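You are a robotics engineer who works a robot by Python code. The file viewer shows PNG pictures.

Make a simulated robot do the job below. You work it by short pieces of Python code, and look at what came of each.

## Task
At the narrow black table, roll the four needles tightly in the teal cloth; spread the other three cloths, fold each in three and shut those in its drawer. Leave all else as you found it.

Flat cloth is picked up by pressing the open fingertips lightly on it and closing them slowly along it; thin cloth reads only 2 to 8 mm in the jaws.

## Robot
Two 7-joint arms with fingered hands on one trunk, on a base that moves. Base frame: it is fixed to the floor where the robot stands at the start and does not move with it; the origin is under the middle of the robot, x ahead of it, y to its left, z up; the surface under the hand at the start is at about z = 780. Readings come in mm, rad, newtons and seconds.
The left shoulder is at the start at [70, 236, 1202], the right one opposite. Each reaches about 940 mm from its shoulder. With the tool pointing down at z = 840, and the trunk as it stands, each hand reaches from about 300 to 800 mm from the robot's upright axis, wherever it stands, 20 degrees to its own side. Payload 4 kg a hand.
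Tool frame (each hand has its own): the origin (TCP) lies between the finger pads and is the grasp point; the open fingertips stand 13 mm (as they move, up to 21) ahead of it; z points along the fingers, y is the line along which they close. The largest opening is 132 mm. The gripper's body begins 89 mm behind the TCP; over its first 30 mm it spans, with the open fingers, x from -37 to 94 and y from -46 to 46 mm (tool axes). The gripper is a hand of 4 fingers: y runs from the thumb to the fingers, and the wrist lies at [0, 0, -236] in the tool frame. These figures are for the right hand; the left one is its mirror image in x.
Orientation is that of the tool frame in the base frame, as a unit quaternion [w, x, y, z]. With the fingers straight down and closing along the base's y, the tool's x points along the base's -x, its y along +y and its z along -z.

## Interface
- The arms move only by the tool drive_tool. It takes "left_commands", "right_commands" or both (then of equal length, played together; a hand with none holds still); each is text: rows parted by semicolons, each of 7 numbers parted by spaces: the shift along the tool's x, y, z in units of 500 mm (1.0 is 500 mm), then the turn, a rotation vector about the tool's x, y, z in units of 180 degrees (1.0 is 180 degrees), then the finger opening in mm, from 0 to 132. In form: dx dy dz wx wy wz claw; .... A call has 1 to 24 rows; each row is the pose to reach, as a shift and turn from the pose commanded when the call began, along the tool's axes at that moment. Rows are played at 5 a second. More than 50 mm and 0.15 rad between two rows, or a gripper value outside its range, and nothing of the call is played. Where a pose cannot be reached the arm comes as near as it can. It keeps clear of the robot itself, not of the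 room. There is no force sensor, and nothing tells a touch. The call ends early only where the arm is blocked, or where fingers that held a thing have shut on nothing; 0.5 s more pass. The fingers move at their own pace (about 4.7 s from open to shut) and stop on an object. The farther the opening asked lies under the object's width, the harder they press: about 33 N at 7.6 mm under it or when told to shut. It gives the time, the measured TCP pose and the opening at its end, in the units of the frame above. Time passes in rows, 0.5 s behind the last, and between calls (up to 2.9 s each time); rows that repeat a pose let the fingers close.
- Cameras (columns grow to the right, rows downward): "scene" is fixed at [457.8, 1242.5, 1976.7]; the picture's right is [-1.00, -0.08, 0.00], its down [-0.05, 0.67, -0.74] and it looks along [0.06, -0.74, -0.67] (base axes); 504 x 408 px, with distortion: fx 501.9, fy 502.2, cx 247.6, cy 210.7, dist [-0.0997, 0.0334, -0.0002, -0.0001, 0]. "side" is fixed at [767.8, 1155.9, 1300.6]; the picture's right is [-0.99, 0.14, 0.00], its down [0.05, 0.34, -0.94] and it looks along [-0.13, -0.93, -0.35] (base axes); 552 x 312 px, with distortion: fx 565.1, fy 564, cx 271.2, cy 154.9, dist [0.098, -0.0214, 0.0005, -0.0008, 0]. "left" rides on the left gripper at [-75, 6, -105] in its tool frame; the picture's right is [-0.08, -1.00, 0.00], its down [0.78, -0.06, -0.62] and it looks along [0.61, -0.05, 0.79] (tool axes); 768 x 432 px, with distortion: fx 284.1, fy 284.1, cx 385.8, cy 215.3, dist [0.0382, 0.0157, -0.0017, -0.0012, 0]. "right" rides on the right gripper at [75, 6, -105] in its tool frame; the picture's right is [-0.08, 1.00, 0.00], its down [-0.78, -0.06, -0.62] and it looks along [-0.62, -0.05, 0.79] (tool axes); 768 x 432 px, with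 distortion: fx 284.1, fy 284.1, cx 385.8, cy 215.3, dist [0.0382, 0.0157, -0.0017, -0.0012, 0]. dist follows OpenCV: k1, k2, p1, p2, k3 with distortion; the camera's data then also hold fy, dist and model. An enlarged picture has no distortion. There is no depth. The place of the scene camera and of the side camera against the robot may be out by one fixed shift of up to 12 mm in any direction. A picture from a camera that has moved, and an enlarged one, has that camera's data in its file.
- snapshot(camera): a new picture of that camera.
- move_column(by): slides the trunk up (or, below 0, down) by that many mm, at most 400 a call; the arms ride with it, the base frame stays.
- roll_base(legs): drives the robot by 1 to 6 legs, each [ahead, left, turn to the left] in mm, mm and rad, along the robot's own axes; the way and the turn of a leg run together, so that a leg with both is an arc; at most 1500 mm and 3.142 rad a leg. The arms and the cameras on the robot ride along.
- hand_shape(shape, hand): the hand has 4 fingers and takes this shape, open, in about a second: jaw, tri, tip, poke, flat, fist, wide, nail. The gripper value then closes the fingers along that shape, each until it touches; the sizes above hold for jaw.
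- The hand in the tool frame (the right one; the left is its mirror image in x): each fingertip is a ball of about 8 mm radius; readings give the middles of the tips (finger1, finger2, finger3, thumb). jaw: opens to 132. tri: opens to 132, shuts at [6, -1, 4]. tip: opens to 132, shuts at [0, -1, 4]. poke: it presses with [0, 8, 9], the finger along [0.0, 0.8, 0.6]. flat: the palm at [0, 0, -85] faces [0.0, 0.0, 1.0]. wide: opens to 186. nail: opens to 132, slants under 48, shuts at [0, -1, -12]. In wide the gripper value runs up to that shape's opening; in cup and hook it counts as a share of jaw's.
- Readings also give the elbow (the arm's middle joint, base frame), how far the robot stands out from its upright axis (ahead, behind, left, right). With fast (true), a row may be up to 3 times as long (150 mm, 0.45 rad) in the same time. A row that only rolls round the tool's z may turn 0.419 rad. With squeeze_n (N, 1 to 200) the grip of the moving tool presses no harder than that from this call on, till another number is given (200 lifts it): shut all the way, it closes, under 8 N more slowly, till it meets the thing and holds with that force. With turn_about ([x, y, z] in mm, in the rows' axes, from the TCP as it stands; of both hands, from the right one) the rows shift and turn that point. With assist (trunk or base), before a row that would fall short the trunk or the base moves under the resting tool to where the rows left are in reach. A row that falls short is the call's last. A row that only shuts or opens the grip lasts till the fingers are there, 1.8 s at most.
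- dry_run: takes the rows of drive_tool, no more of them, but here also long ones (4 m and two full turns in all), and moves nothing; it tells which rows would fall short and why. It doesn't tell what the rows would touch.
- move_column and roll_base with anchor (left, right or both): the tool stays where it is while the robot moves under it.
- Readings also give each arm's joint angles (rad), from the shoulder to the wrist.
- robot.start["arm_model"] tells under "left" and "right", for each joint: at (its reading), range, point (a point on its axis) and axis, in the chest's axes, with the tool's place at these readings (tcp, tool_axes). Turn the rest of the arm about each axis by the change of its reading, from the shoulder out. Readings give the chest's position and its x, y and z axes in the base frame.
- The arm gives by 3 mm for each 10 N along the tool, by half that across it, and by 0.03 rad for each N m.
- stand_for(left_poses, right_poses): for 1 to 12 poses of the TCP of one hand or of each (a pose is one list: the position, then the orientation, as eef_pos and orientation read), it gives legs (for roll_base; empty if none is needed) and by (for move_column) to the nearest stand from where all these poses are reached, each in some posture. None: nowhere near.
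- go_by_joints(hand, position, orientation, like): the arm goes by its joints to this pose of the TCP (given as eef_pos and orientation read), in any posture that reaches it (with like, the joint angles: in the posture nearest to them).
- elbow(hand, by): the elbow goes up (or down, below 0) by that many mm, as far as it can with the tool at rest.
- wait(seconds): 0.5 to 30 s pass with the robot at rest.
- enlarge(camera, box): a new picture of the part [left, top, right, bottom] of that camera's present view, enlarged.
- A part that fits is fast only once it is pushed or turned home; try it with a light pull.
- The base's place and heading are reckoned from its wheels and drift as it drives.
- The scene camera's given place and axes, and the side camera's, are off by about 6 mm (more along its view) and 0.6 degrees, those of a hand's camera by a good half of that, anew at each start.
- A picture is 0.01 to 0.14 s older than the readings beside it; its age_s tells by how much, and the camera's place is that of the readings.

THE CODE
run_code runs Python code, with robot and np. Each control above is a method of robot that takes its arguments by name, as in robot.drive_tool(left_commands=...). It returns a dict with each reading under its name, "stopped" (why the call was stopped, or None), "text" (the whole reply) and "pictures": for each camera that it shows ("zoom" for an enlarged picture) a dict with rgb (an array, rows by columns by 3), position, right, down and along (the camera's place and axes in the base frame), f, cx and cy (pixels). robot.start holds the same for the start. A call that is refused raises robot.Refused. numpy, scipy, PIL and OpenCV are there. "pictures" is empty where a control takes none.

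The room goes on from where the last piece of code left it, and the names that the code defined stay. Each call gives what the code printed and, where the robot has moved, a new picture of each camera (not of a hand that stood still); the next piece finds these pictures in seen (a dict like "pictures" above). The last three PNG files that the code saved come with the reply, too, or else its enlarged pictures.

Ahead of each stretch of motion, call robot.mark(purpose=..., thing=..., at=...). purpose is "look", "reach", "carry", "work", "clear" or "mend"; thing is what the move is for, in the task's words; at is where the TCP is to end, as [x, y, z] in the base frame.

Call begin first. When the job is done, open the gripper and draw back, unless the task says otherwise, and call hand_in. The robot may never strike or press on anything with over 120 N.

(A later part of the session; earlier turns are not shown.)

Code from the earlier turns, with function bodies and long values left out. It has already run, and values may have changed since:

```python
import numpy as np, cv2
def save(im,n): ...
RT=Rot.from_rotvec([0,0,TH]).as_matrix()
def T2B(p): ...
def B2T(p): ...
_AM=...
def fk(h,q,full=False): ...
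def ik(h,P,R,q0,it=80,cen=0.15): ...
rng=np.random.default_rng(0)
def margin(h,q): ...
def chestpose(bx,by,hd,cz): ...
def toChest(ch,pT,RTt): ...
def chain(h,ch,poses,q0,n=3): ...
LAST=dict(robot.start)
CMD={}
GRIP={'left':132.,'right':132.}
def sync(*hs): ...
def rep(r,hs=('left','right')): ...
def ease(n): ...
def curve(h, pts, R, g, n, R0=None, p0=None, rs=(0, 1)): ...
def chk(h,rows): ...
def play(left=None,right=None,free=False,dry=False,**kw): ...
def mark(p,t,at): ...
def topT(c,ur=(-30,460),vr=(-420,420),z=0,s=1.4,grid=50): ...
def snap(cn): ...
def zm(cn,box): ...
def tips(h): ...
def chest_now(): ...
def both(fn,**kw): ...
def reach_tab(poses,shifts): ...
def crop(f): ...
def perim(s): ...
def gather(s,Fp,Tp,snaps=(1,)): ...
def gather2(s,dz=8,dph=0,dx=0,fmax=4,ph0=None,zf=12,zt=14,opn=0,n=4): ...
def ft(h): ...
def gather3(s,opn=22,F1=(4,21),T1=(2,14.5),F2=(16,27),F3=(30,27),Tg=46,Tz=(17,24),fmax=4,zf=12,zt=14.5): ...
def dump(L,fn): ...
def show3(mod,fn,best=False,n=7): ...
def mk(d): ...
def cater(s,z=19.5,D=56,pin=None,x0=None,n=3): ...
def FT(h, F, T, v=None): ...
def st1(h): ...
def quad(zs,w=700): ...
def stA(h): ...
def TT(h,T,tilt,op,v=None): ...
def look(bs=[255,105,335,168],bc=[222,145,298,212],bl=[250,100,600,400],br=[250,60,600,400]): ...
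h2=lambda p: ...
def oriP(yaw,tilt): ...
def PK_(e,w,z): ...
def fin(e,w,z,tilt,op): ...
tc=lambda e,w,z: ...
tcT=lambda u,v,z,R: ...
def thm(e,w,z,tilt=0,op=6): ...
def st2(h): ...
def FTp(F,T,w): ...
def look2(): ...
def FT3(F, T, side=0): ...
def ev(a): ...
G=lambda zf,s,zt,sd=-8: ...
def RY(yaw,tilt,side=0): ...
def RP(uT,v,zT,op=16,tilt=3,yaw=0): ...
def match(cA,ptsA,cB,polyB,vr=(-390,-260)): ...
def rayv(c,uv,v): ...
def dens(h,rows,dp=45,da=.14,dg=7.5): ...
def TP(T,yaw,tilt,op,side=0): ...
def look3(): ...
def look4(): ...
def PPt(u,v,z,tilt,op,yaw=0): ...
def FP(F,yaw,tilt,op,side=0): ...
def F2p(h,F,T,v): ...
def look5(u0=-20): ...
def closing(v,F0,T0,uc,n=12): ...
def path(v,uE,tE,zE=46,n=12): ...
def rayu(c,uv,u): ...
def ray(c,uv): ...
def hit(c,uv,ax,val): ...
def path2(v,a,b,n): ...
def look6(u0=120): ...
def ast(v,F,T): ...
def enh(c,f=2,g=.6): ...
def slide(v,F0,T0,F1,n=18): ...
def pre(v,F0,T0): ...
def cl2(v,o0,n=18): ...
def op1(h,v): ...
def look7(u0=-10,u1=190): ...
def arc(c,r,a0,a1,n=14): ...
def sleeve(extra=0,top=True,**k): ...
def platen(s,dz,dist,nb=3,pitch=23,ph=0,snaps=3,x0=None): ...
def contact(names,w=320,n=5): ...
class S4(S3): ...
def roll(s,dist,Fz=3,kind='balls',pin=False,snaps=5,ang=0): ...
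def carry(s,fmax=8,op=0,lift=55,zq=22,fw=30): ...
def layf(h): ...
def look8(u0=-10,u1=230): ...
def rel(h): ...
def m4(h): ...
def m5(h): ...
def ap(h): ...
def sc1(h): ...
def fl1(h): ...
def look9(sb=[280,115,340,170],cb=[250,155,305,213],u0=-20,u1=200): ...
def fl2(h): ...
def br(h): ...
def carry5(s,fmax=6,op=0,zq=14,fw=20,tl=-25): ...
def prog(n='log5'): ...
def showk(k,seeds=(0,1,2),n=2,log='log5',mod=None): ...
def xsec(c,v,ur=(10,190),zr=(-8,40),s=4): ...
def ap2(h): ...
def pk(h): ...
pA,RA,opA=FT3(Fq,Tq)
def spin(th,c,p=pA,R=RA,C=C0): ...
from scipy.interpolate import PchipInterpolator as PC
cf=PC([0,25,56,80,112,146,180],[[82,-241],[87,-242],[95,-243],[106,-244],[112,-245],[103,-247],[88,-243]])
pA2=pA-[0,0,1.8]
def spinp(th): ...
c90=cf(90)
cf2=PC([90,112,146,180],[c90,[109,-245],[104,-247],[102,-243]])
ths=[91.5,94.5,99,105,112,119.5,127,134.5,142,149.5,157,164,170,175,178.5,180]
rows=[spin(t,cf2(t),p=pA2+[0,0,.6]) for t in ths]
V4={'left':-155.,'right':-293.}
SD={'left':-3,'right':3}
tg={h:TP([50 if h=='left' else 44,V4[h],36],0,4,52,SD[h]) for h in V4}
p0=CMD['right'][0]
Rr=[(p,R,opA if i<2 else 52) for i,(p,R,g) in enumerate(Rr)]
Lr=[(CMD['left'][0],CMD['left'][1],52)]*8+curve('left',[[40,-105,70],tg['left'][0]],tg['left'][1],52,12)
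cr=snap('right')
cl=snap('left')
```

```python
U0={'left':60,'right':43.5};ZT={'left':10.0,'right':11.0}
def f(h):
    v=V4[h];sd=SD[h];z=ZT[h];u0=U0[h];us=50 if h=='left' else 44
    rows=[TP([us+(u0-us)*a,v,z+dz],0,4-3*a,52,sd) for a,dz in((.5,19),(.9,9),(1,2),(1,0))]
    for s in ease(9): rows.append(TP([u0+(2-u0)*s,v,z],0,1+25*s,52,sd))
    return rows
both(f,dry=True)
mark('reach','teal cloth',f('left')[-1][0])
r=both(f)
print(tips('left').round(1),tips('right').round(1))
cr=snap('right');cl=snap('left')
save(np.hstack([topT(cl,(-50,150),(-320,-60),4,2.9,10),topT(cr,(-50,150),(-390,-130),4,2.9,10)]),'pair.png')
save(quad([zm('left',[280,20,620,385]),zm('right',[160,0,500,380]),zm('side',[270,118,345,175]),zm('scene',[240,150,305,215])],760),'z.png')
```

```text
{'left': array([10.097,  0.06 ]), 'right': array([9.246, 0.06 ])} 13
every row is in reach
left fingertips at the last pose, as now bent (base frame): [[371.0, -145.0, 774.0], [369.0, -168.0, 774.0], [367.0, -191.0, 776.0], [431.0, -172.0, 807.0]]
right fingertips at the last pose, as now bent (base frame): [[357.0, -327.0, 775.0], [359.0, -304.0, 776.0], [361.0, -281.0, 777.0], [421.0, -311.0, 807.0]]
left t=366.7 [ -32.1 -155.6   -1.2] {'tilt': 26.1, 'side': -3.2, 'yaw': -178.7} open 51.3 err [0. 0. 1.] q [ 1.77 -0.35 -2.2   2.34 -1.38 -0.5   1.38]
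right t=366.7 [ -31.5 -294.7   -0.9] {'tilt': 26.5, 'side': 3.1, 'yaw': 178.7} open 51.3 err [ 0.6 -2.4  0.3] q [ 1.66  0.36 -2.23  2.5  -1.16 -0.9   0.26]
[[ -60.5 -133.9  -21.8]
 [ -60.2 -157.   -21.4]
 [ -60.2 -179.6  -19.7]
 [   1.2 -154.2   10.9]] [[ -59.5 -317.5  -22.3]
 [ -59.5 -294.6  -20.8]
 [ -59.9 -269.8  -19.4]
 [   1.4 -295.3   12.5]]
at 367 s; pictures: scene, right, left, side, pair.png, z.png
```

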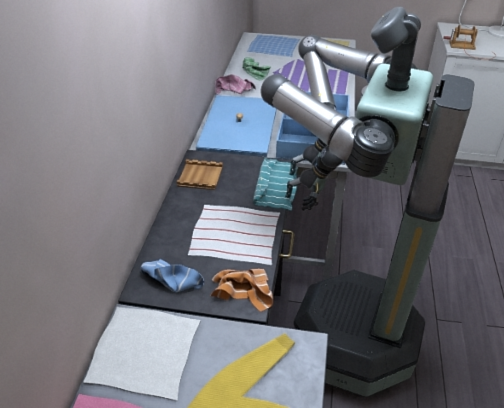

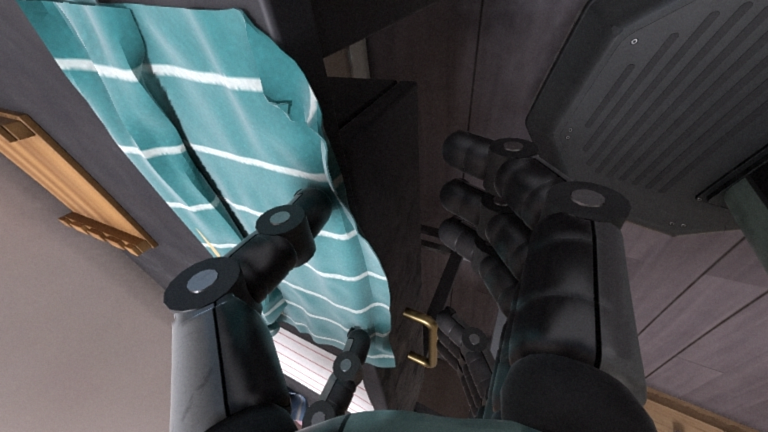

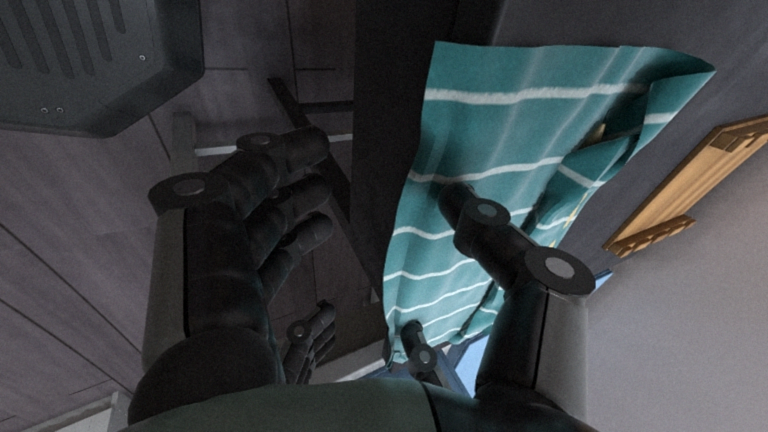

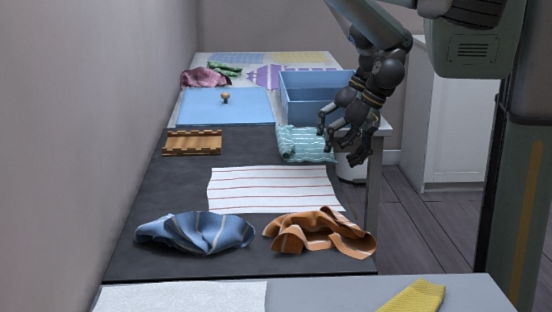

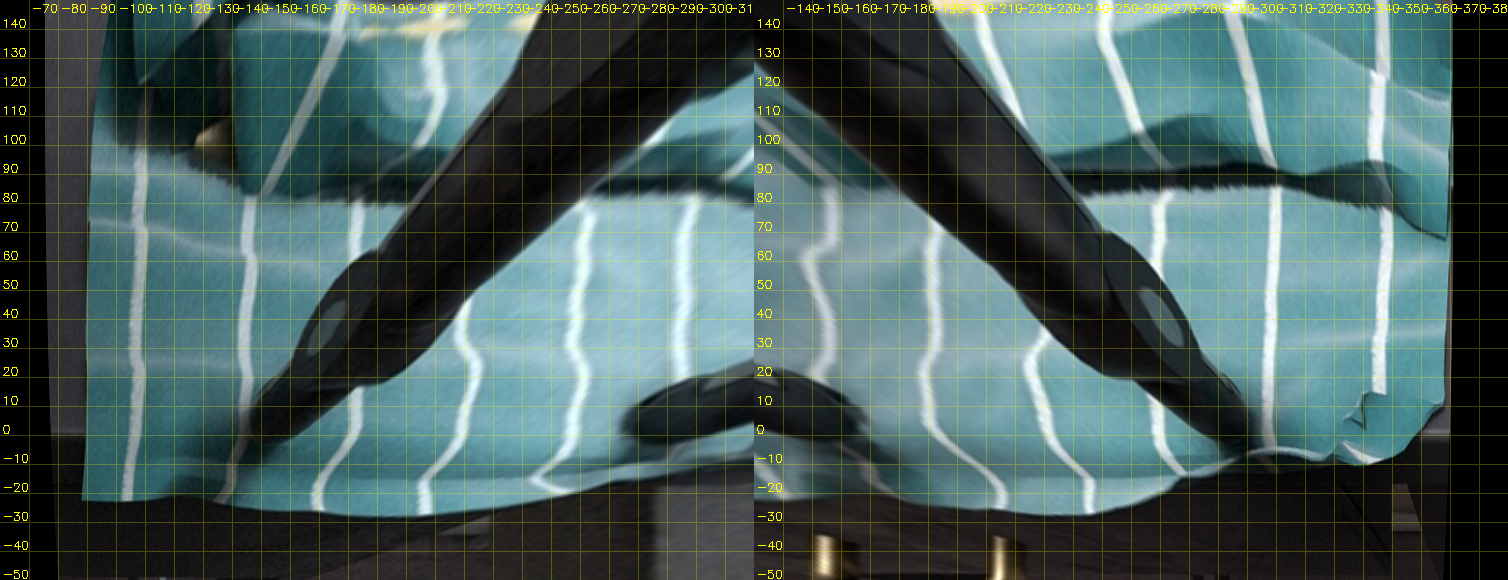

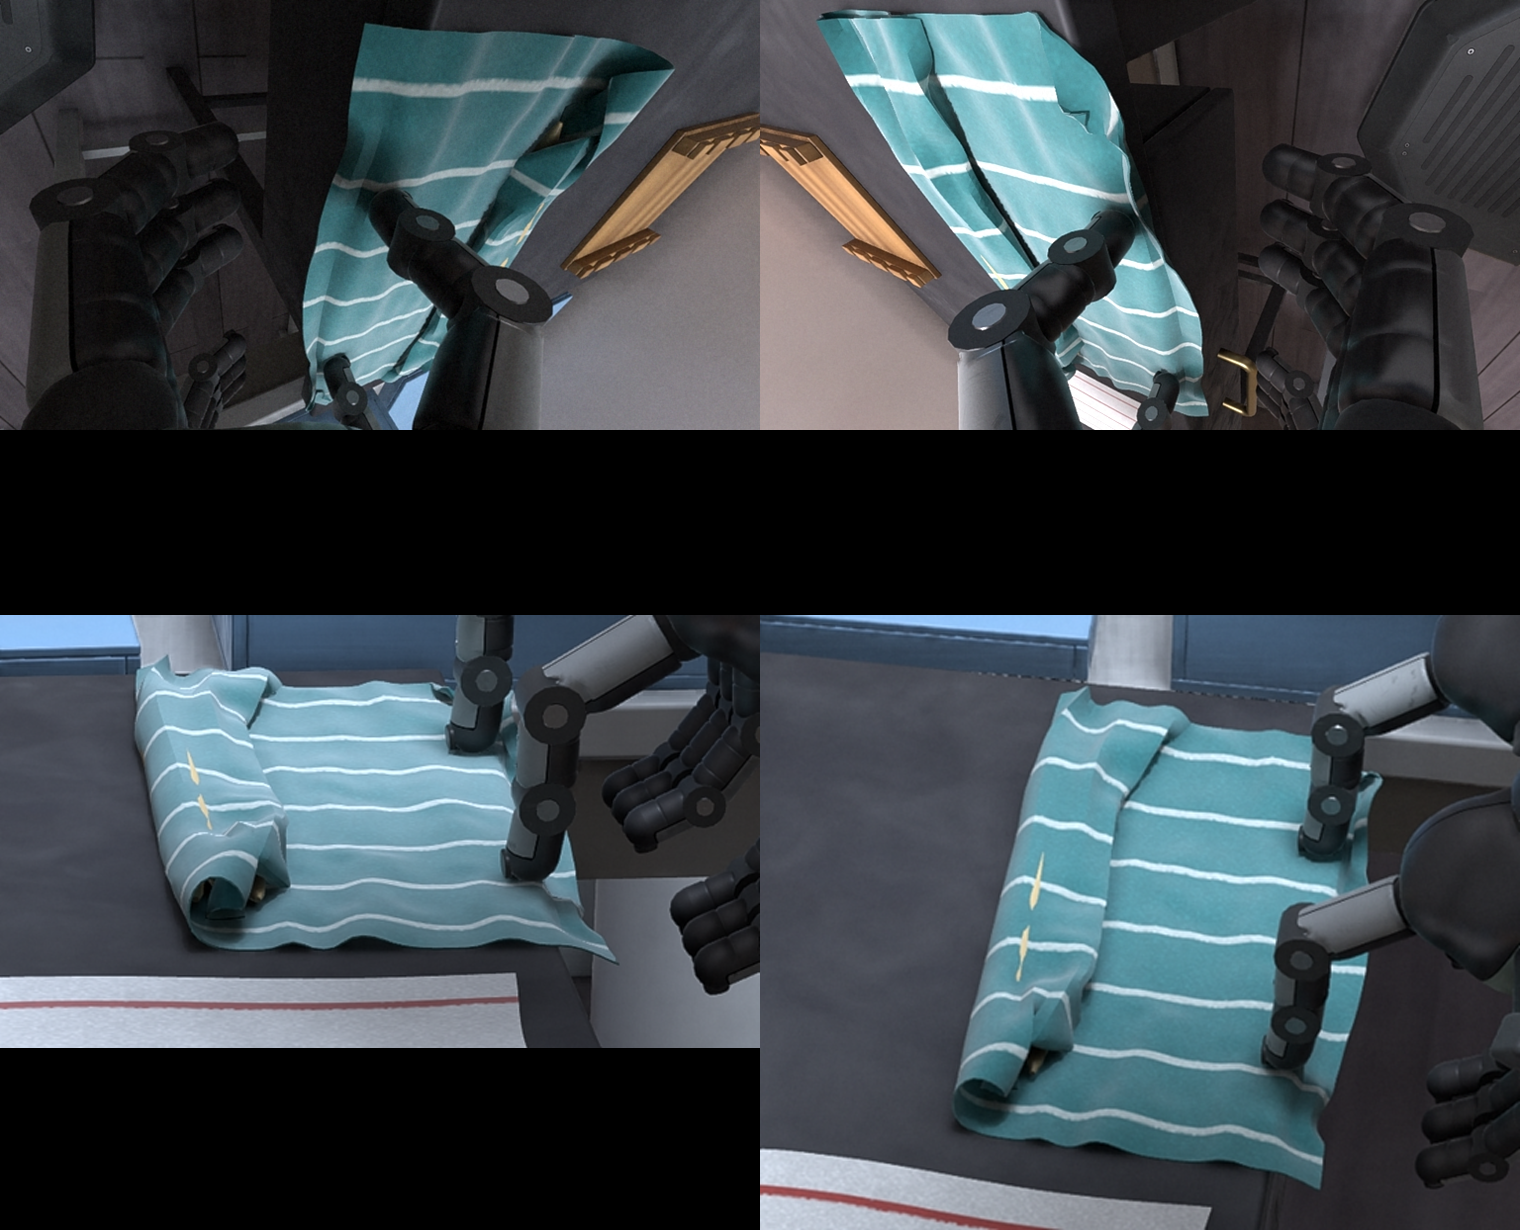

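```python
zl=zm('left',[340,100,500,300]);zr=zm('right',[280,100,440,400]);zs=zm('side',[310,135,345,170])
save(np.hstack([np.vstack([xsec(zl,-137,(-50,40),(-30,40),5),xsec(zl,-174,(-50,40),(-30,40),5),xsec(zl,-212,(-50,40),(-30,40),5)]),np.vstack([xsec(zr,-137,(-50,40),(-30,40),5),xsec(zr,-174,(-50,40),(-30,40),5),xsec(zr,-212,(-50,40),(-30,40),5)]),np.vstack([xsec(zr,-260,(-50,40),(-30,40),5),xsec(zr,-298,(-50,40),(-30,40),5),xsec(zs,-137,(-50,40),(-30,40),5)])]),'x.png')
```

```text
at 367 s; pictures: x.png
```

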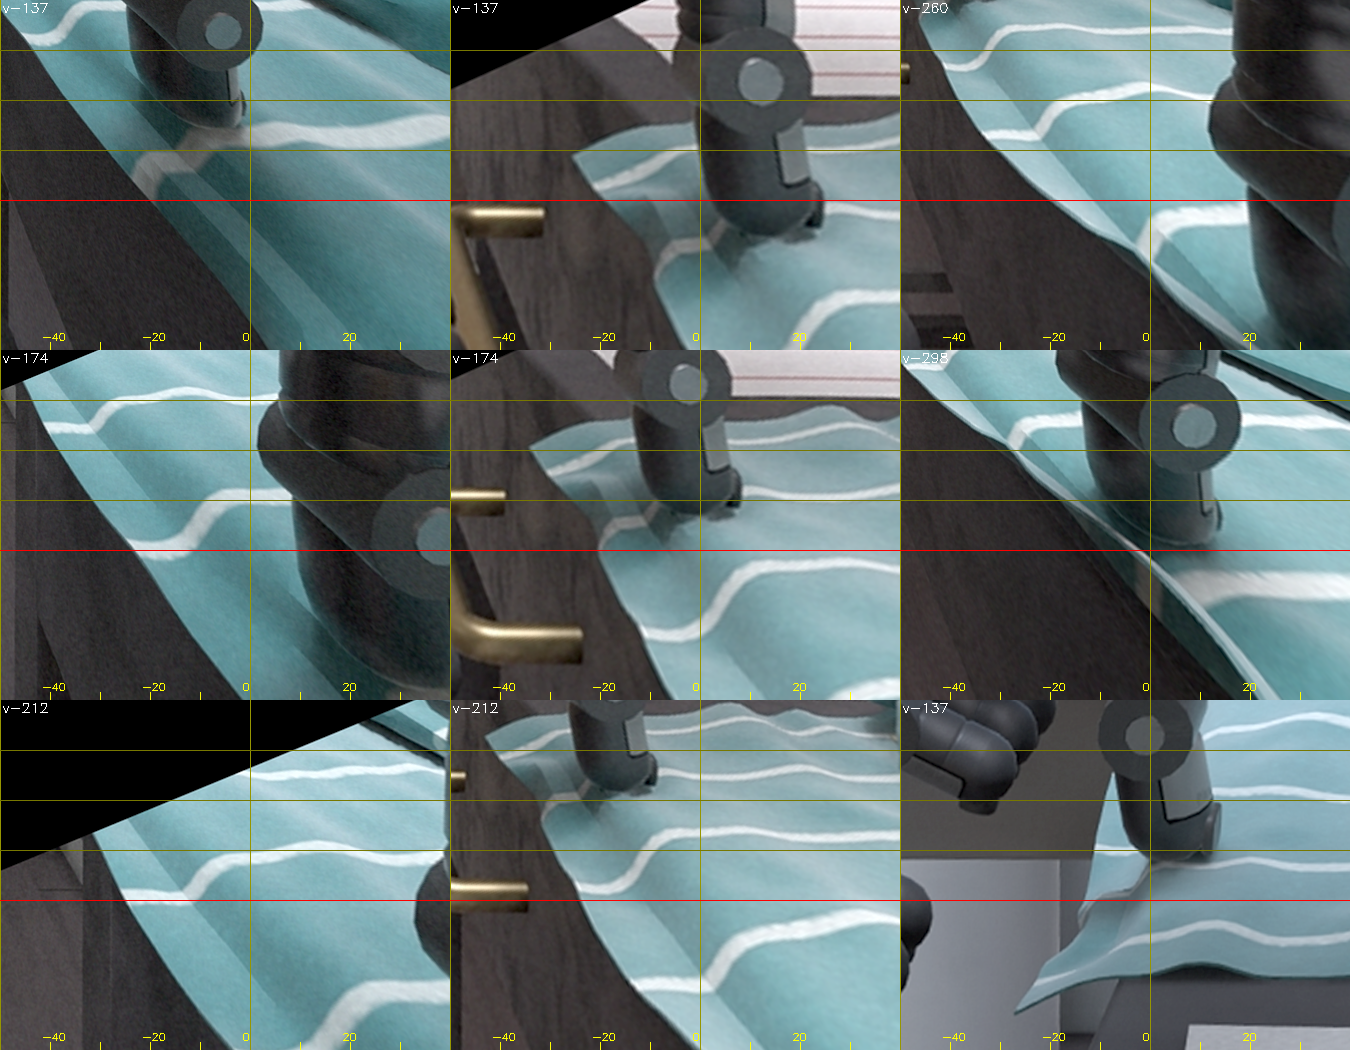

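```python
mark('reach','teal cloth',CMD['left'][0])
r=robot.move_column(by=110,anchor='both');rep(r,['left','right'])
print(r['text'][:200]);print(tips('left').round(1),tips('right').round(1))
sync()
DT=[(70,30),(66,36),(61,41),(55.5,45),(50,47.5),(44.5,49),(39,49),(34,48),(29.5,46),(26,42),(23,36),(20,29),(18,23),(18,21),(18,20)]
def f(h):
    v=V4[h];sd=SD[h];z=10.3 if h=='left' else 11
    rows=[]
    for i,(D,t) in enumerate(DT):
        u=2+6*min(1,(i+1)/5);dz=[0,1,2.5][max(0,i-12)]
        rows.append(TP([u,v,z+dz],0,t,D-18,sd))
    return rows
both(f,dry=True)
```

```text
left t=369.2 [ -33.  -155.7   -1.9] {'tilt': 26.2, 'side': -3.0, 'yaw': -178.5} open 52.1 err [-0.9 -0.   0.3] q [ 1.51 -0.41 -2.47  2.07 -1.23 -0.69  1.24]
right t=369.2 [ -33.4 -293.9   -0.6] {'tilt': 26.3, 'side': 3.1, 'yaw': 178.8} open 50.8 err [-1.3 -1.5  0.6] q [ 1.43  0.43 -2.42  2.24 -0.6  -1.06 -0.36]
time_s: 369.2
left_eef_pos: [396.3, -169.5, 794.6]
left_orientation: [0.134, -0.663, 0.713, -0.184]
left_opening: 52.1
left_shape: jaw
left_fingertips: [[-22.7, 34.1, 4.9], [0.4, 34.1, 5.8], [23.1, 33
[[ -61.4 -134.   -22.5]
 [ -61.  -157.1  -22.1]
 [ -61.  -179.8  -20.4]
 [   0.  -154.7   11.6]] [[ -61.4 -316.7  -21.9]
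 [ -61.4 -293.8  -20.4]
 [ -61.9 -269.1  -19.1]
 [   0.4 -294.7   12.7]]
{'left': array([5.032, 0.122]), 'right': array([5.032, 0.122])} 15
left hand would fall short: row 2, 3, 4, 5, 6, 7, 8, 9, 10, 11 (row 2: joint 2, 5 at its end (1 is at the shoulder); short by 1.0 mm and 0.052 rad; another posture of the arm reaches the last pose; with assist the robot looks for a place from which the rows are in reach)
left fingertips at the last pose, as now bent (base frame): [[399.0, -147.0, 792.0], [397.0, -170.0, 792.0], [395.0, -192.0, 794.0], [462.0, -174.0, 819.0]]
right fingertips at the last pose, as now bent (base frame): [[386.0, -329.0, 792.0], [388.0, -306.0, 793.0], [390.0, -283.0, 795.0], [453.0, -313.0, 818.0]]
at 369 s; pictures: scene, side
```

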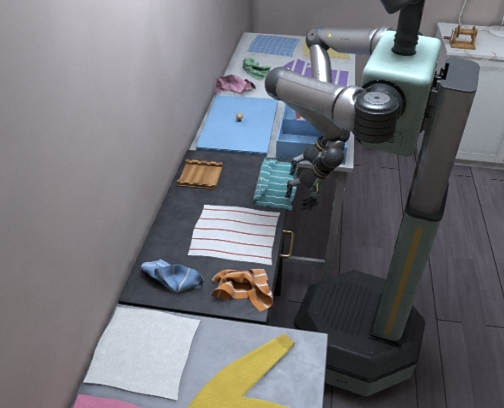

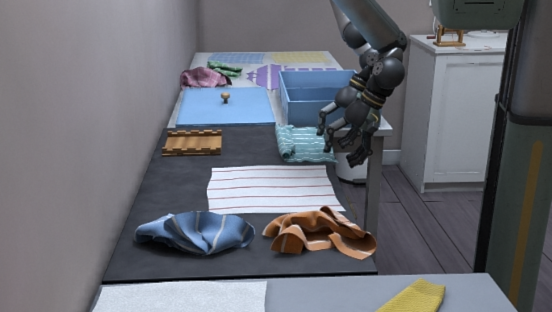

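```python
am=robot.start['arm_model']
for h in('left','right'):
    a=am[h]
    print(h,a if isinstance(a,str) else (a.keys() if isinstance(a,dict) else type(a)))
try:
    for h in('left','right'): print([j['range'] for j in am[h]['joints']])
except Exception as e: print(am['left'])
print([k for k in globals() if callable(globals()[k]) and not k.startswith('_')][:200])
print(LAST['left_elbow'],LAST['right_elbow'],LAST['chest position'] if 'chest position' in LAST else '')
```

```text
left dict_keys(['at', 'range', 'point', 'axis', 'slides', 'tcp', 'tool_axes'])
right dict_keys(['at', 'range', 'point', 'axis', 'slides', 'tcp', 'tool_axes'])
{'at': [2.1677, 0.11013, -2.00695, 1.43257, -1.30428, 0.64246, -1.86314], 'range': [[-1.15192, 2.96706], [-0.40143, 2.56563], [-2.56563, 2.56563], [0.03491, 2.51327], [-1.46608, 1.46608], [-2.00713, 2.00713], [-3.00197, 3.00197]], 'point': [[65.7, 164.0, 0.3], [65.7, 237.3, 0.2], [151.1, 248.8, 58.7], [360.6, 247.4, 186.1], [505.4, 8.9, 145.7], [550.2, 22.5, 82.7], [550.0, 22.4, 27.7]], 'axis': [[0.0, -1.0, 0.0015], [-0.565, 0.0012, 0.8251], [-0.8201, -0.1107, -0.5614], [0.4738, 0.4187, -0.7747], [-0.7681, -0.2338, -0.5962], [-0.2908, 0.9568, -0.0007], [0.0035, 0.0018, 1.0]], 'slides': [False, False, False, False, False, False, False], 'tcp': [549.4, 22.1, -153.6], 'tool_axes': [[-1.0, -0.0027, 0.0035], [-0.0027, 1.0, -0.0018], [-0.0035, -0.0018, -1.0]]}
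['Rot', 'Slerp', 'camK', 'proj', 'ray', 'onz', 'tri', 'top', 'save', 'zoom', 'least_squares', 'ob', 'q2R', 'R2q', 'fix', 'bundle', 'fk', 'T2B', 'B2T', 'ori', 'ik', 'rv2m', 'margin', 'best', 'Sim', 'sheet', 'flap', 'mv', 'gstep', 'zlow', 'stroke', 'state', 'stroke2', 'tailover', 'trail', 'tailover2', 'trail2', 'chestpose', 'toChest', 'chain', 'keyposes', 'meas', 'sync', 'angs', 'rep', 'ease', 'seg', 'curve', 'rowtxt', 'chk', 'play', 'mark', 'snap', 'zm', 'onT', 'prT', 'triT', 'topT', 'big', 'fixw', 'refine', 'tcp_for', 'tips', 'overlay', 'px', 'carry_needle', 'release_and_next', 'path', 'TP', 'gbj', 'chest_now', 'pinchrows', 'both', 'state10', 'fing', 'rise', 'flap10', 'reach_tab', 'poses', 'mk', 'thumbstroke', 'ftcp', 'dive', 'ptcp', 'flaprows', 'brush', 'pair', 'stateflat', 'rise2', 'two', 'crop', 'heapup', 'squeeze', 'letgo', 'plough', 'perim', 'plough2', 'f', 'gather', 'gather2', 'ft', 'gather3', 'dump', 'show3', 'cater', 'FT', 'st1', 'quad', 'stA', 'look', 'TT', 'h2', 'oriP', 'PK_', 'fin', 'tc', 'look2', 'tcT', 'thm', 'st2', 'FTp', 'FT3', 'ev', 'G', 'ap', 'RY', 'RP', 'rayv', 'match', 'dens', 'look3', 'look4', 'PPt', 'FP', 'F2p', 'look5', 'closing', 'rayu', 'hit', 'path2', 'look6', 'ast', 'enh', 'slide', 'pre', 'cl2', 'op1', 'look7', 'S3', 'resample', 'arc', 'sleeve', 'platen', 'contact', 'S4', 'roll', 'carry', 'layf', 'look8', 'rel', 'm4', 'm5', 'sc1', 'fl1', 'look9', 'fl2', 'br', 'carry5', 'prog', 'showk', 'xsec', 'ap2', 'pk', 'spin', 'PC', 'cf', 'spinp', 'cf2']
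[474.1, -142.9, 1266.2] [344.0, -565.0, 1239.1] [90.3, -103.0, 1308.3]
at 369 s; pictures: none, as the robot has not moved
```

```python
def selfmotion(h,p,R,ch=None,n=60):
    ch=ch or chest_now();P,RR=toChest(ch,p,R);rg=_AM[h][5];out=[]
    for i in range(n):
        q,e1,e2=ik(h,P,RR,rng.uniform(rg[:,0],rg[:,1]),cen=0,it=60)
        if e1<1 and e2<.5:
            el=B2T(ch[0]+ch[1]@fk(h,q,True)[2][3]);out.append((q,el))
    out.sort(key=lambda a:a[0][0]);return out
ch=chest_now()
print(B2T(ch[0]+ch[1]@fk('left',LAST['left_joint angles'],True)[2][3]),B2T(LAST['left_elbow']))
for pose in (CMD['left'],f('left')[5][:2]):
    print('--')
    o=selfmotion('left',*pose,n=120)
    for q,el in o[::max(1,len(o)//22)]: print(q.round(2),el.round(),round(margin('left',q),2))
```

```text
[  43.807 -123.364  465.987] [  42.787 -122.6    470.2  ]
--
[-0.65 -0.38 -0.69  2.08  1.2  -0.66  2.41] [-422.   -5.  243.] 0.02
[-0.65 -0.38 -0.69  2.08  1.2  -0.66  2.41] [-422.   -5.  243.] 0.02
[-0.65 -0.38 -0.69  2.08  1.2  -0.66  2.41] [-422.   -5.  243.] 0.02
[-0.59 -0.31 -0.74  2.07  1.28 -0.7   2.45] [-407.   14.  226.] 0.09
[-0.47 -0.19 -0.85  2.05  1.45 -0.77  2.5 ] [-372.   45.  199.] 0.02
[-0.04  0.21 -0.82  2.05 -1.45 -1.83 -0.64] [-202.  147.  164.] 0.02
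[-0.04  0.21 -0.82  2.05 -1.45 -1.83 -0.64] [-202.  147.  164.] 0.02
[ 0.07  0.33 -0.98  2.08 -1.15 -1.77 -0.75] [-161.  175.  173.] 0.24
[ 0.1   0.35 -1.03  2.09 -1.06 -1.75 -0.79] [-151.  181.  177.] 0.25
[ 0.12  0.37 -1.06  2.1  -1.   -1.74 -0.81] [-144.  185.  179.] 0.26
[ 0.15  0.4  -1.11  2.11 -0.9  -1.73 -0.86] [-133.  191.  184.] 0.28
[ 0.25  0.46 -1.27  2.12 -0.61 -1.7  -1.  ] [-103.  203.  197.] 0.3
[ 0.55  0.5  -1.74  2.14  0.23 -1.69 -1.42] [-29. 197. 234.] 0.32
[ 0.59  0.49 -1.8   2.13  0.34 -1.69 -1.48] [-21. 191. 238.] 0.32
[ 0.78  0.37 -2.1   2.1   0.92 -1.73 -1.76] [ 21. 147. 262.] 0.27
[ 0.89  0.27 -2.27  2.07  1.25 -1.79 -1.9 ] [ 41. 107. 278.] 0.22
[ 0.9   0.26 -2.29  2.07  1.27 -1.79 -1.91] [ 42. 104. 280.] 0.19
[ 0.95  0.19 -2.37  2.06  1.42 -1.83 -1.96] [ 50.  81. 290.] 0.05
[ 0.96  0.18 -2.38  2.05  1.45 -1.83 -1.97] [ 51.  77. 292.] 0.02
[ 1.37 -0.24 -2.33  2.05 -1.45 -0.77  1.17] [ 67. -77. 422.] 0.02
[ 1.37 -0.24 -2.33  2.05 -1.45 -0.77  1.17] [ 67. -77. 422.] 0.02
[ 1.37 -0.24 -2.34  2.05 -1.44 -0.77  1.17] [ 67. -78. 422.] 0.02
[ 1.5  -0.38 -2.45  2.07 -1.26 -0.69  1.23] [  49. -117.  462.] 0.02
[ 1.5  -0.38 -2.45  2.07 -1.26 -0.69  1.23] [  49. -117.  462.] 0.02
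--
[-0.86 -0.38 -0.57  1.97  0.65 -0.15  2.73] [-470.   10.  281.] 0.02
[-0.86 -0.38 -0.57  1.97  0.65 -0.15  2.73] [-470.   10.  281.] 0.02
[-0.86 -0.38 -0.57  1.97  0.65 -0.15  2.73] [-470.   10.  281.] 0.02
[-0.86 -0.38 -0.57  1.97  0.65 -0.15  2.73] [-470.   10.  281.] 0.02
[-0.82 -0.33 -0.61  1.96  0.72 -0.16  2.76] [-463.   24.  269.] 0.07
[-0.79 -0.29 -0.64  1.96  0.77 -0.18  2.78] [-457.   34.  261.] 0.11
[-0.73 -0.21 -0.71  1.95  0.88 -0.22  2.83] [-441.   56.  242.] 0.17
[-0.7  -0.19 -0.74  1.95  0.91 -0.23  2.85] [-436.   62.  236.] 0.15
[-0.67 -0.15 -0.78  1.94  0.97 -0.25  2.87] [-425.   72.  227.] 0.13
[-0.65 -0.13 -0.8   1.94  1.   -0.26  2.89] [-420.   77.  223.] 0.12
[-0.57 -0.06 -0.89  1.92  1.12 -0.32  2.94] [-395.   96.  206.] 0.07
[-0.55 -0.04 -0.91  1.92  1.14 -0.33  2.95] [-389.   99.  203.] 0.06
[-0.47  0.01 -1.    1.91  1.24 -0.38  2.98] [-364.  112.  191.] 0.02
[ 0.48  0.32 -1.63  1.93 -1.08 -1.99 -0.22] [-50. 142. 208.] 0.02
[ 0.62  0.33 -1.8   1.96 -0.81 -1.94 -0.34] [-17. 136. 228.] 0.07
[ 0.65  0.33 -1.84  1.96 -0.74 -1.93 -0.37] [ -9. 134. 233.] 0.08
[ 0.77  0.3  -2.01  1.98 -0.44 -1.9  -0.51] [ 17. 121. 255.] 0.11
[ 0.93  0.22 -2.26  1.99  0.05 -1.89 -0.74] [ 47.  88. 286.] 0.12
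[ 0.94  0.2  -2.29  1.99  0.1  -1.89 -0.77] [ 50.  83. 289.] 0.12
[ 1.03  0.1  -2.47  1.98  0.48 -1.9  -0.95] [ 60.  46. 309.] 0.1
[ 1.04  0.09 -2.48  1.98  0.51 -1.91 -0.97] [ 60.  43. 310.] 0.09
[ 1.06  0.04 -2.53  1.97  0.63 -1.92 -1.03] [ 61.  29. 316.] 0.03
[ 1.06  0.03 -2.55  1.97  0.66 -1.92 -1.04] [ 61.  26. 317.] 0.02
[ 1.06  0.03 -2.55  1.97  0.66 -1.92 -1.04] [ 61.  26. 317.] 0.02
[ 1.06  0.03 -2.55  1.97  0.66 -1.92 -1.04] [ 61.  26. 317.] 0.02
at 369 s; pictures: none, as the robot has not moved
```

```python
def poses(h):
    v=V4[h];sd=SD[h]
    L=[CMD[h]]+[f(h)[i][:2] for i in(1,3,5,9,12)]
    L+=[PPt(60,v,70,15,0)[:2],PPt(130,v,70,0,0)[:2],PPt(190,v,20,0,0)[:2],PPt(200,v,20,-15,0)[:2]]
    return L
reach_tab(poses,[(0,0,0,1304),(80,0,0,1304),(110,0,0,1304),(140,0,0,1304),(170,0,0,1304),(110,-50,0,1304),(140,-50,0,1304),(140,0,0,1260),(140,-50,0,1260),(140,-50,8,1304),(140,0,8,1304)])
```

```text
0 0 0 1304  left[0.04, -39, -69, -86, -53, 0.14, 0.25, 0.3, 0.3, 0.24] right[0.27, 0.31, 0.33, 0.28, 0.33, 0.32, 0.17, -14, 0.14, 0.05]
80 0 0 1304  left[0.14, 0.02, -14, -27, 0.02, 0.21, 0.25, 0.29, 0.27, -18] right[0.43, 0.41, 0.47, 0.5, 0.44, 0.33, 0.31, 0.26, 0.24, -197]
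110 0 0 1304  left[0.17, 0.05, -2, -11, 0.02, 0.23, 0.26, 0.28, 0.25, -125] right[0.5, 0.48, 0.51, 0.54, 0.49, 0.36, 0.31, 0.24, 0.11, -210]
140 0 0 1304  left[0.2, 0.08, -3, -6, 0.03, 0.25, 0.26, 0.25, 0.28, -173] right[0.58, 0.55, 0.57, 0.59, 0.56, 0.38, 0.31, 0.22, -120, -212]
170 0 0 1304  left[0.23, 0.12, 0.52, 0.49, 0.54, 0.46, 0.21, 0.17, 0.29, -43] right[0.66, 0.63, 0.64, 0.65, 0.63, 0.41, 0.31, 0.26, -194, -219]
110 -50 0 1304  left[0.19, 0.06, -2, -43, 0.02, 0.24, 0.26, 0.27, 0.26, -104] right[0.54, 0.53, 0.56, 0.6, 0.54, 0.15, 0.29, 0.23, -73, -211]
140 -50 0 1304  left[0.23, 0.1, 0.5, 0.46, 0.54, 0.46, 0.18, 0.08, 0.38, -11] right[0.57, 0.6, 0.62, 0.64, 0.61, 0.27, 0.3, 0.21, -177, -215]
140 0 0 1260  left[0.2, 0.09, 0.02, 0.02, 0.05, 0.25, 0.26, 0.26, 0.23, -159] right[0.49, 0.45, 0.45, 0.47, 0.45, 0.34, 0.31, 0.22, -67, -212]
140 -50 0 1260  left[0.21, 0.11, 0.02, -5, 0.07, 0.25, 0.26, 0.25, 0.23, -151] right[0.42, 0.51, 0.5, 0.52, 0.5, 0.31, 0.31, 0.2, -133, -207]
140 -50 8 1304  left[0.25, 0.38, 0.57, 0.54, 0.6, 0.48, 0.21, 0.13, 0.24, -40] right[0.54, 0.51, 0.55, 0.58, 0.52, 0.28, 0.3, 0.23, -28, -210]
140 0 8 1304  left[0.21, 0.11, 0.52, 0.49, 0.54, 0.46, 0.22, 0.09, 0.15, -48] right[0.48, 0.46, 0.5, 0.53, 0.48, 0.41, 0.3, 0.24, 0.27, -208]
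at 369 s; pictures: none, as the robot has not moved
```

```python
hT=np.arctan2(RT[1,0],RT[0,0]);print(np.degrees(hT))
def stance(uc,vc,dh,cz):
    b=T2B([uc,vc,0]);return chestpose(b[0],b[1],hT+np.radians(dh),cz)
def poses(h):
    v=V4[h];sd=SD[h]
    L=[CMD[h]]+[f(h)[i][:2] for i in(1,5,12)]
    L+=[PPt(60,v,70,15,0)[:2],PPt(130,v,70,10,0)[:2],PPt(190,v,20,15,0)[:2],PPt(190,v,20,0,0)[:2],PPt(110,v,20,-20,0)[:2]]
    return L
for uc,vc,dh,cz in [(-460,-200,0,1200),(-460,-200,0,1304),(-500,-200,0,1200),(-500,-200,0,1250),(-500,-200,0,1304),(-540,-200,0,1200),(-540,-200,0,1304),(-500,-160,-5,1304),(-480,-200,0,1360),(-480,-224,0,1304)]:
    ch=stance(uc,vc,dh,cz);s=''
    for h in('left','right'):
        c=chain(h,ch,poses(h),LAST[h+'_joint angles']);s+=' '+h+str([round(float(margin(h,a)),2) if e<2 and e2<1 else -round(e) for a,e,e2 in c])
    print(uc,vc,dh,cz,T2B([uc,vc,0])[:2].round(),s)
```

```text
-4.849999999999999
-460 -200 0 1200 [ -33. -178.]  left[0.25, 0.15, 0.02, 0.28, 0.29, 0.29, 0.29, 0.2, 0.19] right[0.23, 0.16, -26, 0.28, 0.28, 0.29, 0.3, 0.22, 0.19]
-460 -200 0 1304 [ -33. -178.]  left[0.28, 0.54, 0.38, 0.27, 0.28, 0.3, 0.34, 0.25, -19] right[0.36, 0.46, 0.16, 0.33, 0.28, 0.3, 0.36, 0.22, 0.12]
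-500 -200 0 1200 [ -73. -174.]  left[0.27, 0.19, 0.04, 0.3, 0.28, 0.28, 0.28, 0.17, -83] right[0.27, 0.22, 0.03, 0.3, 0.28, 0.28, 0.3, 0.23, -54]
-500 -200 0 1250 [ -73. -174.]  left[0.27, 0.2, 0.52, 0.28, 0.28, 0.28, 0.31, 0.02, -109] right[0.29, 0.32, 0.4, 0.29, 0.28, 0.29, 0.32, 0.27, -81]
-500 -200 0 1304 [ -73. -174.]  left[0.36, 0.62, 0.35, 0.26, 0.29, 0.29, 0.36, -76, -148] right[0.43, 0.54, 0.26, 0.07, 0.21, 0.22, 0.44, 0.32, 0.23]
-540 -200 0 1200 [-113. -171.]  left[0.29, 0.25, 0.28, 0.29, 0.28, 0.26, 0.27, -131, -169] right[0.3, 0.27, 0.42, 0.29, 0.28, 0.27, 0.29, -90, -161]
-540 -200 0 1304 [-113. -171.]  left[0.43, 0.71, 0.5, 0.35, 0.25, 0.26, 0.35, -19, -26] right[0.48, 0.64, 0.65, 0.42, 0.25, 0.28, 0.44, -9, -16]
-500 -160 -5 1304 [ -70. -134.]  left[0.29, 0.52, 0.51, 0.26, 0.28, 0.29, 0.35, -30, -118] right[0.52, 0.55, 0.61, 0.4, 0.22, 0.22, 0.44, 0.27, 0.21]
-480 -200 0 1360 [ -53. -176.]  left[0.62, 0.69, 0.23, 0.65, 0.35, 0.29, 0.45, 0.24, 0.18] right[0.65, 0.65, 0.51, 0.71, 0.35, 0.31, 0.53, 0.33, 0.25]
-480 -224 0 1304 [ -55. -200.]  left[0.36, 0.53, 0.24, 0.3, 0.29, 0.3, 0.36, 0.24, -75] right[0.34, 0.54, 0.25, 0.3, 0.29, 0.3, 0.36, 0.23, -76]
at 369 s; pictures: none, as the robot has not moved
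```

```python
def leg_to(uc,vc,dh=0):
    bx,by,hd=LAST['robot x, y, heading'];b=T2B([uc,vc,0]);d=b[:2]-[bx,by];dth=hT+np.radians(dh)-hd
    # constant twist arc from the present place to the goal
    c,s=np.cos(hd),np.sin(hd);loc=np.array([c*d[0]+s*d[1],-s*d[0]+c*d[1]])
    if abs(dth)>1e-3:
        V=np.array([[np.sin(dth),-(1-np.cos(dth))],[1-np.cos(dth),np.sin(dth)]])/dth;loc=np.linalg.solve(V,loc)
    return [float(loc[0]),float(loc[1]),float(dth)]
lg=leg_to(-482,-195,0);print(lg)
sc0=snap('scene')
r=robot.roll_base(legs=[lg],anchor='both');rep(r,['left','right'])
print(r.get('stopped'),LAST['robot x, y, heading'],B2T(LAST['chest position']));print(tips('left').round(1),tips('right').round(1))
sync()
cr=snap('right');cl=snap('left')
save(np.hstack([topT(cl,(-50,150),(-320,-20),0,2.5,10),topT(cr,(-50,150),(-420,-130),0,2.5,10)]),'pair.png')
both(f,dry=True)
```

```text
[-127.06605016422857, -96.79319053488183, 0.23335153127827504]
left t=373.0 [ -32.4 -155.3   -2. ] {'tilt': 26.2, 'side': -2.9, 'yaw': -178.7} open 51.6 err [ 0.6  0.3 -0.1] q [ 1.67 -0.11 -2.56  1.92 -0.69 -0.64  0.35]
right t=373.0 [ -32.3 -294.5   -0.8] {'tilt': 26.4, 'side': 2.9, 'yaw': 179.1} open 50.8 err [ 1.1 -0.6 -0.2] q [ 1.44  0.4  -2.24  1.99 -0.82 -0.85 -0.13]
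None [-54.6, -172.6, -0.086] [-479.304 -194.498  515.9  ]
[[ -60.8 -133.6  -22.5]
 [ -60.5 -156.7  -22.2]
 [ -60.5 -179.3  -20.6]
 [   1.4 -154.9   10. ]] [[ -60.3 -317.4  -22. ]
 [ -60.3 -294.6  -20.6]
 [ -60.9 -269.8  -19.4]
 [   1.4 -295.2   12.6]]
{'left': array([5.032, 0.122]), 'right': array([5.032, 0.122])} 15
every row is in reach
left fingertips at the last pose, as now bent (base frame): [[399.0, -147.0, 792.0], [397.0, -170.0, 792.0], [395.0, -192.0, 794.0], [462.0, -174.0, 818.0]]
right fingertips at the last pose, as now bent (base frame): [[386.0, -328.0, 795.0], [388.0, -305.0, 796.0], [389.0, -283.0, 797.0], [453.0, -312.0, 821.0]]
at 373 s; pictures: scene, side, pair.png
```

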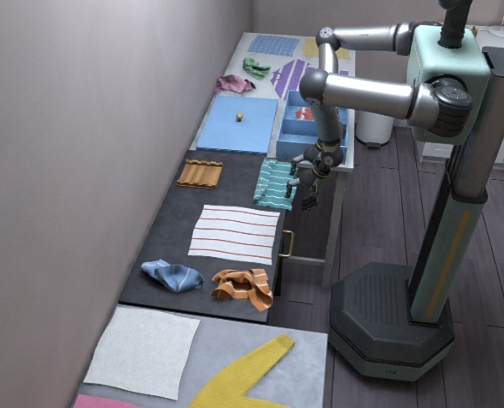

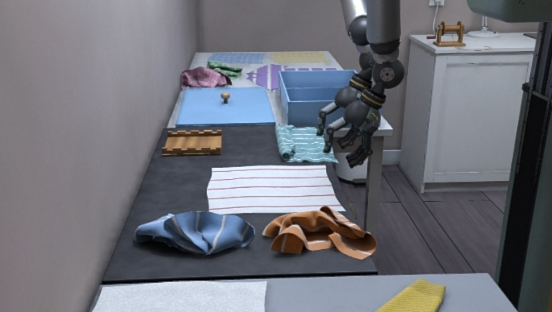

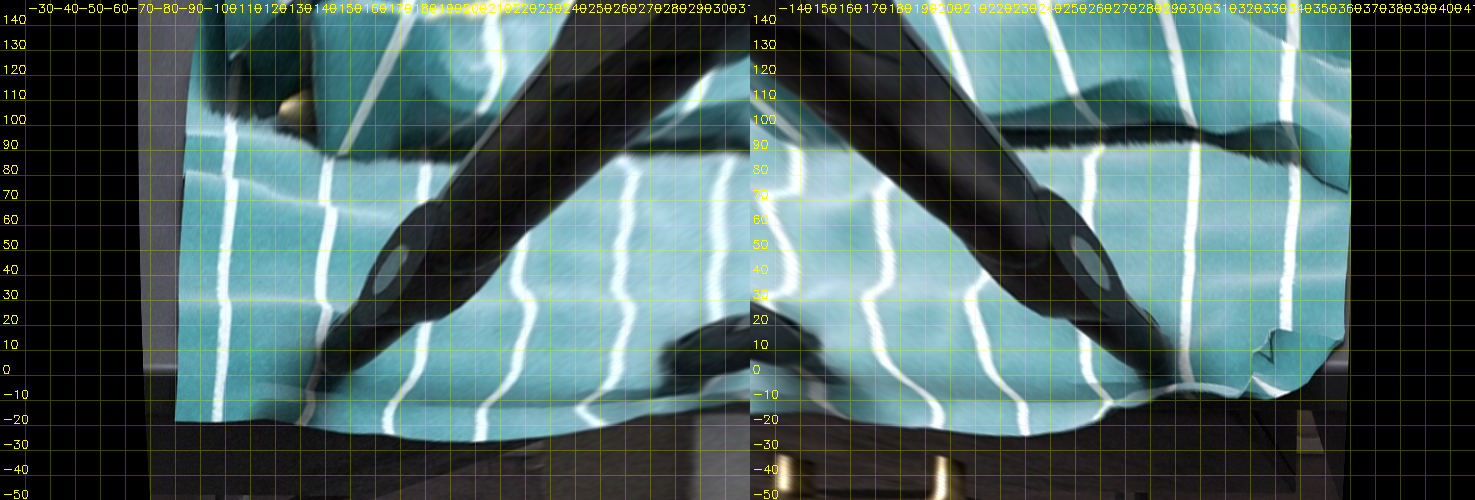

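```python
mark('reach','teal cloth',f('left')[-1][0])
r=both(f,squeeze_n=10)
print(tips('left').round(1),tips('right').round(1))
print(LAST['left_fingertips'],LAST['right_fingertips'])
save(quad([zm('left',[300,60,520,330]),zm('right',[250,60,470,330]),zm('side',[290,125,345,170]),zm('scene',[255,155,305,215])],760),'z.png')
```

```text
left t=376.4 [  -2.8 -154.3   13.3] {'tilt': 19.9, 'side': -2.7, 'yaw': -178.8} open 3.5 err [-0.   0.7  0.2] q [ 1.48  0.24 -2.14  1.82 -0.94 -0.58 -0.04]
right t=376.4 [  -3.6 -293.3   13.9] {'tilt': 19.8, 'side': 3.0, 'yaw': 178.9} open 0.0 err [-0.9 -0.3  0.1] q [ 1.4   0.48 -2.04  1.9  -0.95 -0.65 -0.25]
[[  -6.5 -131.7    6.7]
 [  -8.5 -155.1    5.8]
 [  -9.  -177.6    7.4]
 [   4.8 -154.1   14.7]] [[  -6.2 -316.7    5.9]
 [  -6.9 -293.4    7. ]
 [  -4.8 -270.3    8.8]
 [   9.6 -293.4   13.9]]
[[-22.9, 5.3, 3.9], [0.4, 7.9, 5.2], [22.9, 8.3, 4.5], [-0.1, -7.6, 1.2]] [[23.8, 4.7, 5.5], [0.5, 5.4, 5.4], [-22.7, 3.2, 5.5], [0.1, -12.4, 4.5]]
at 377 s; pictures: scene, right, left, side, z.png
```

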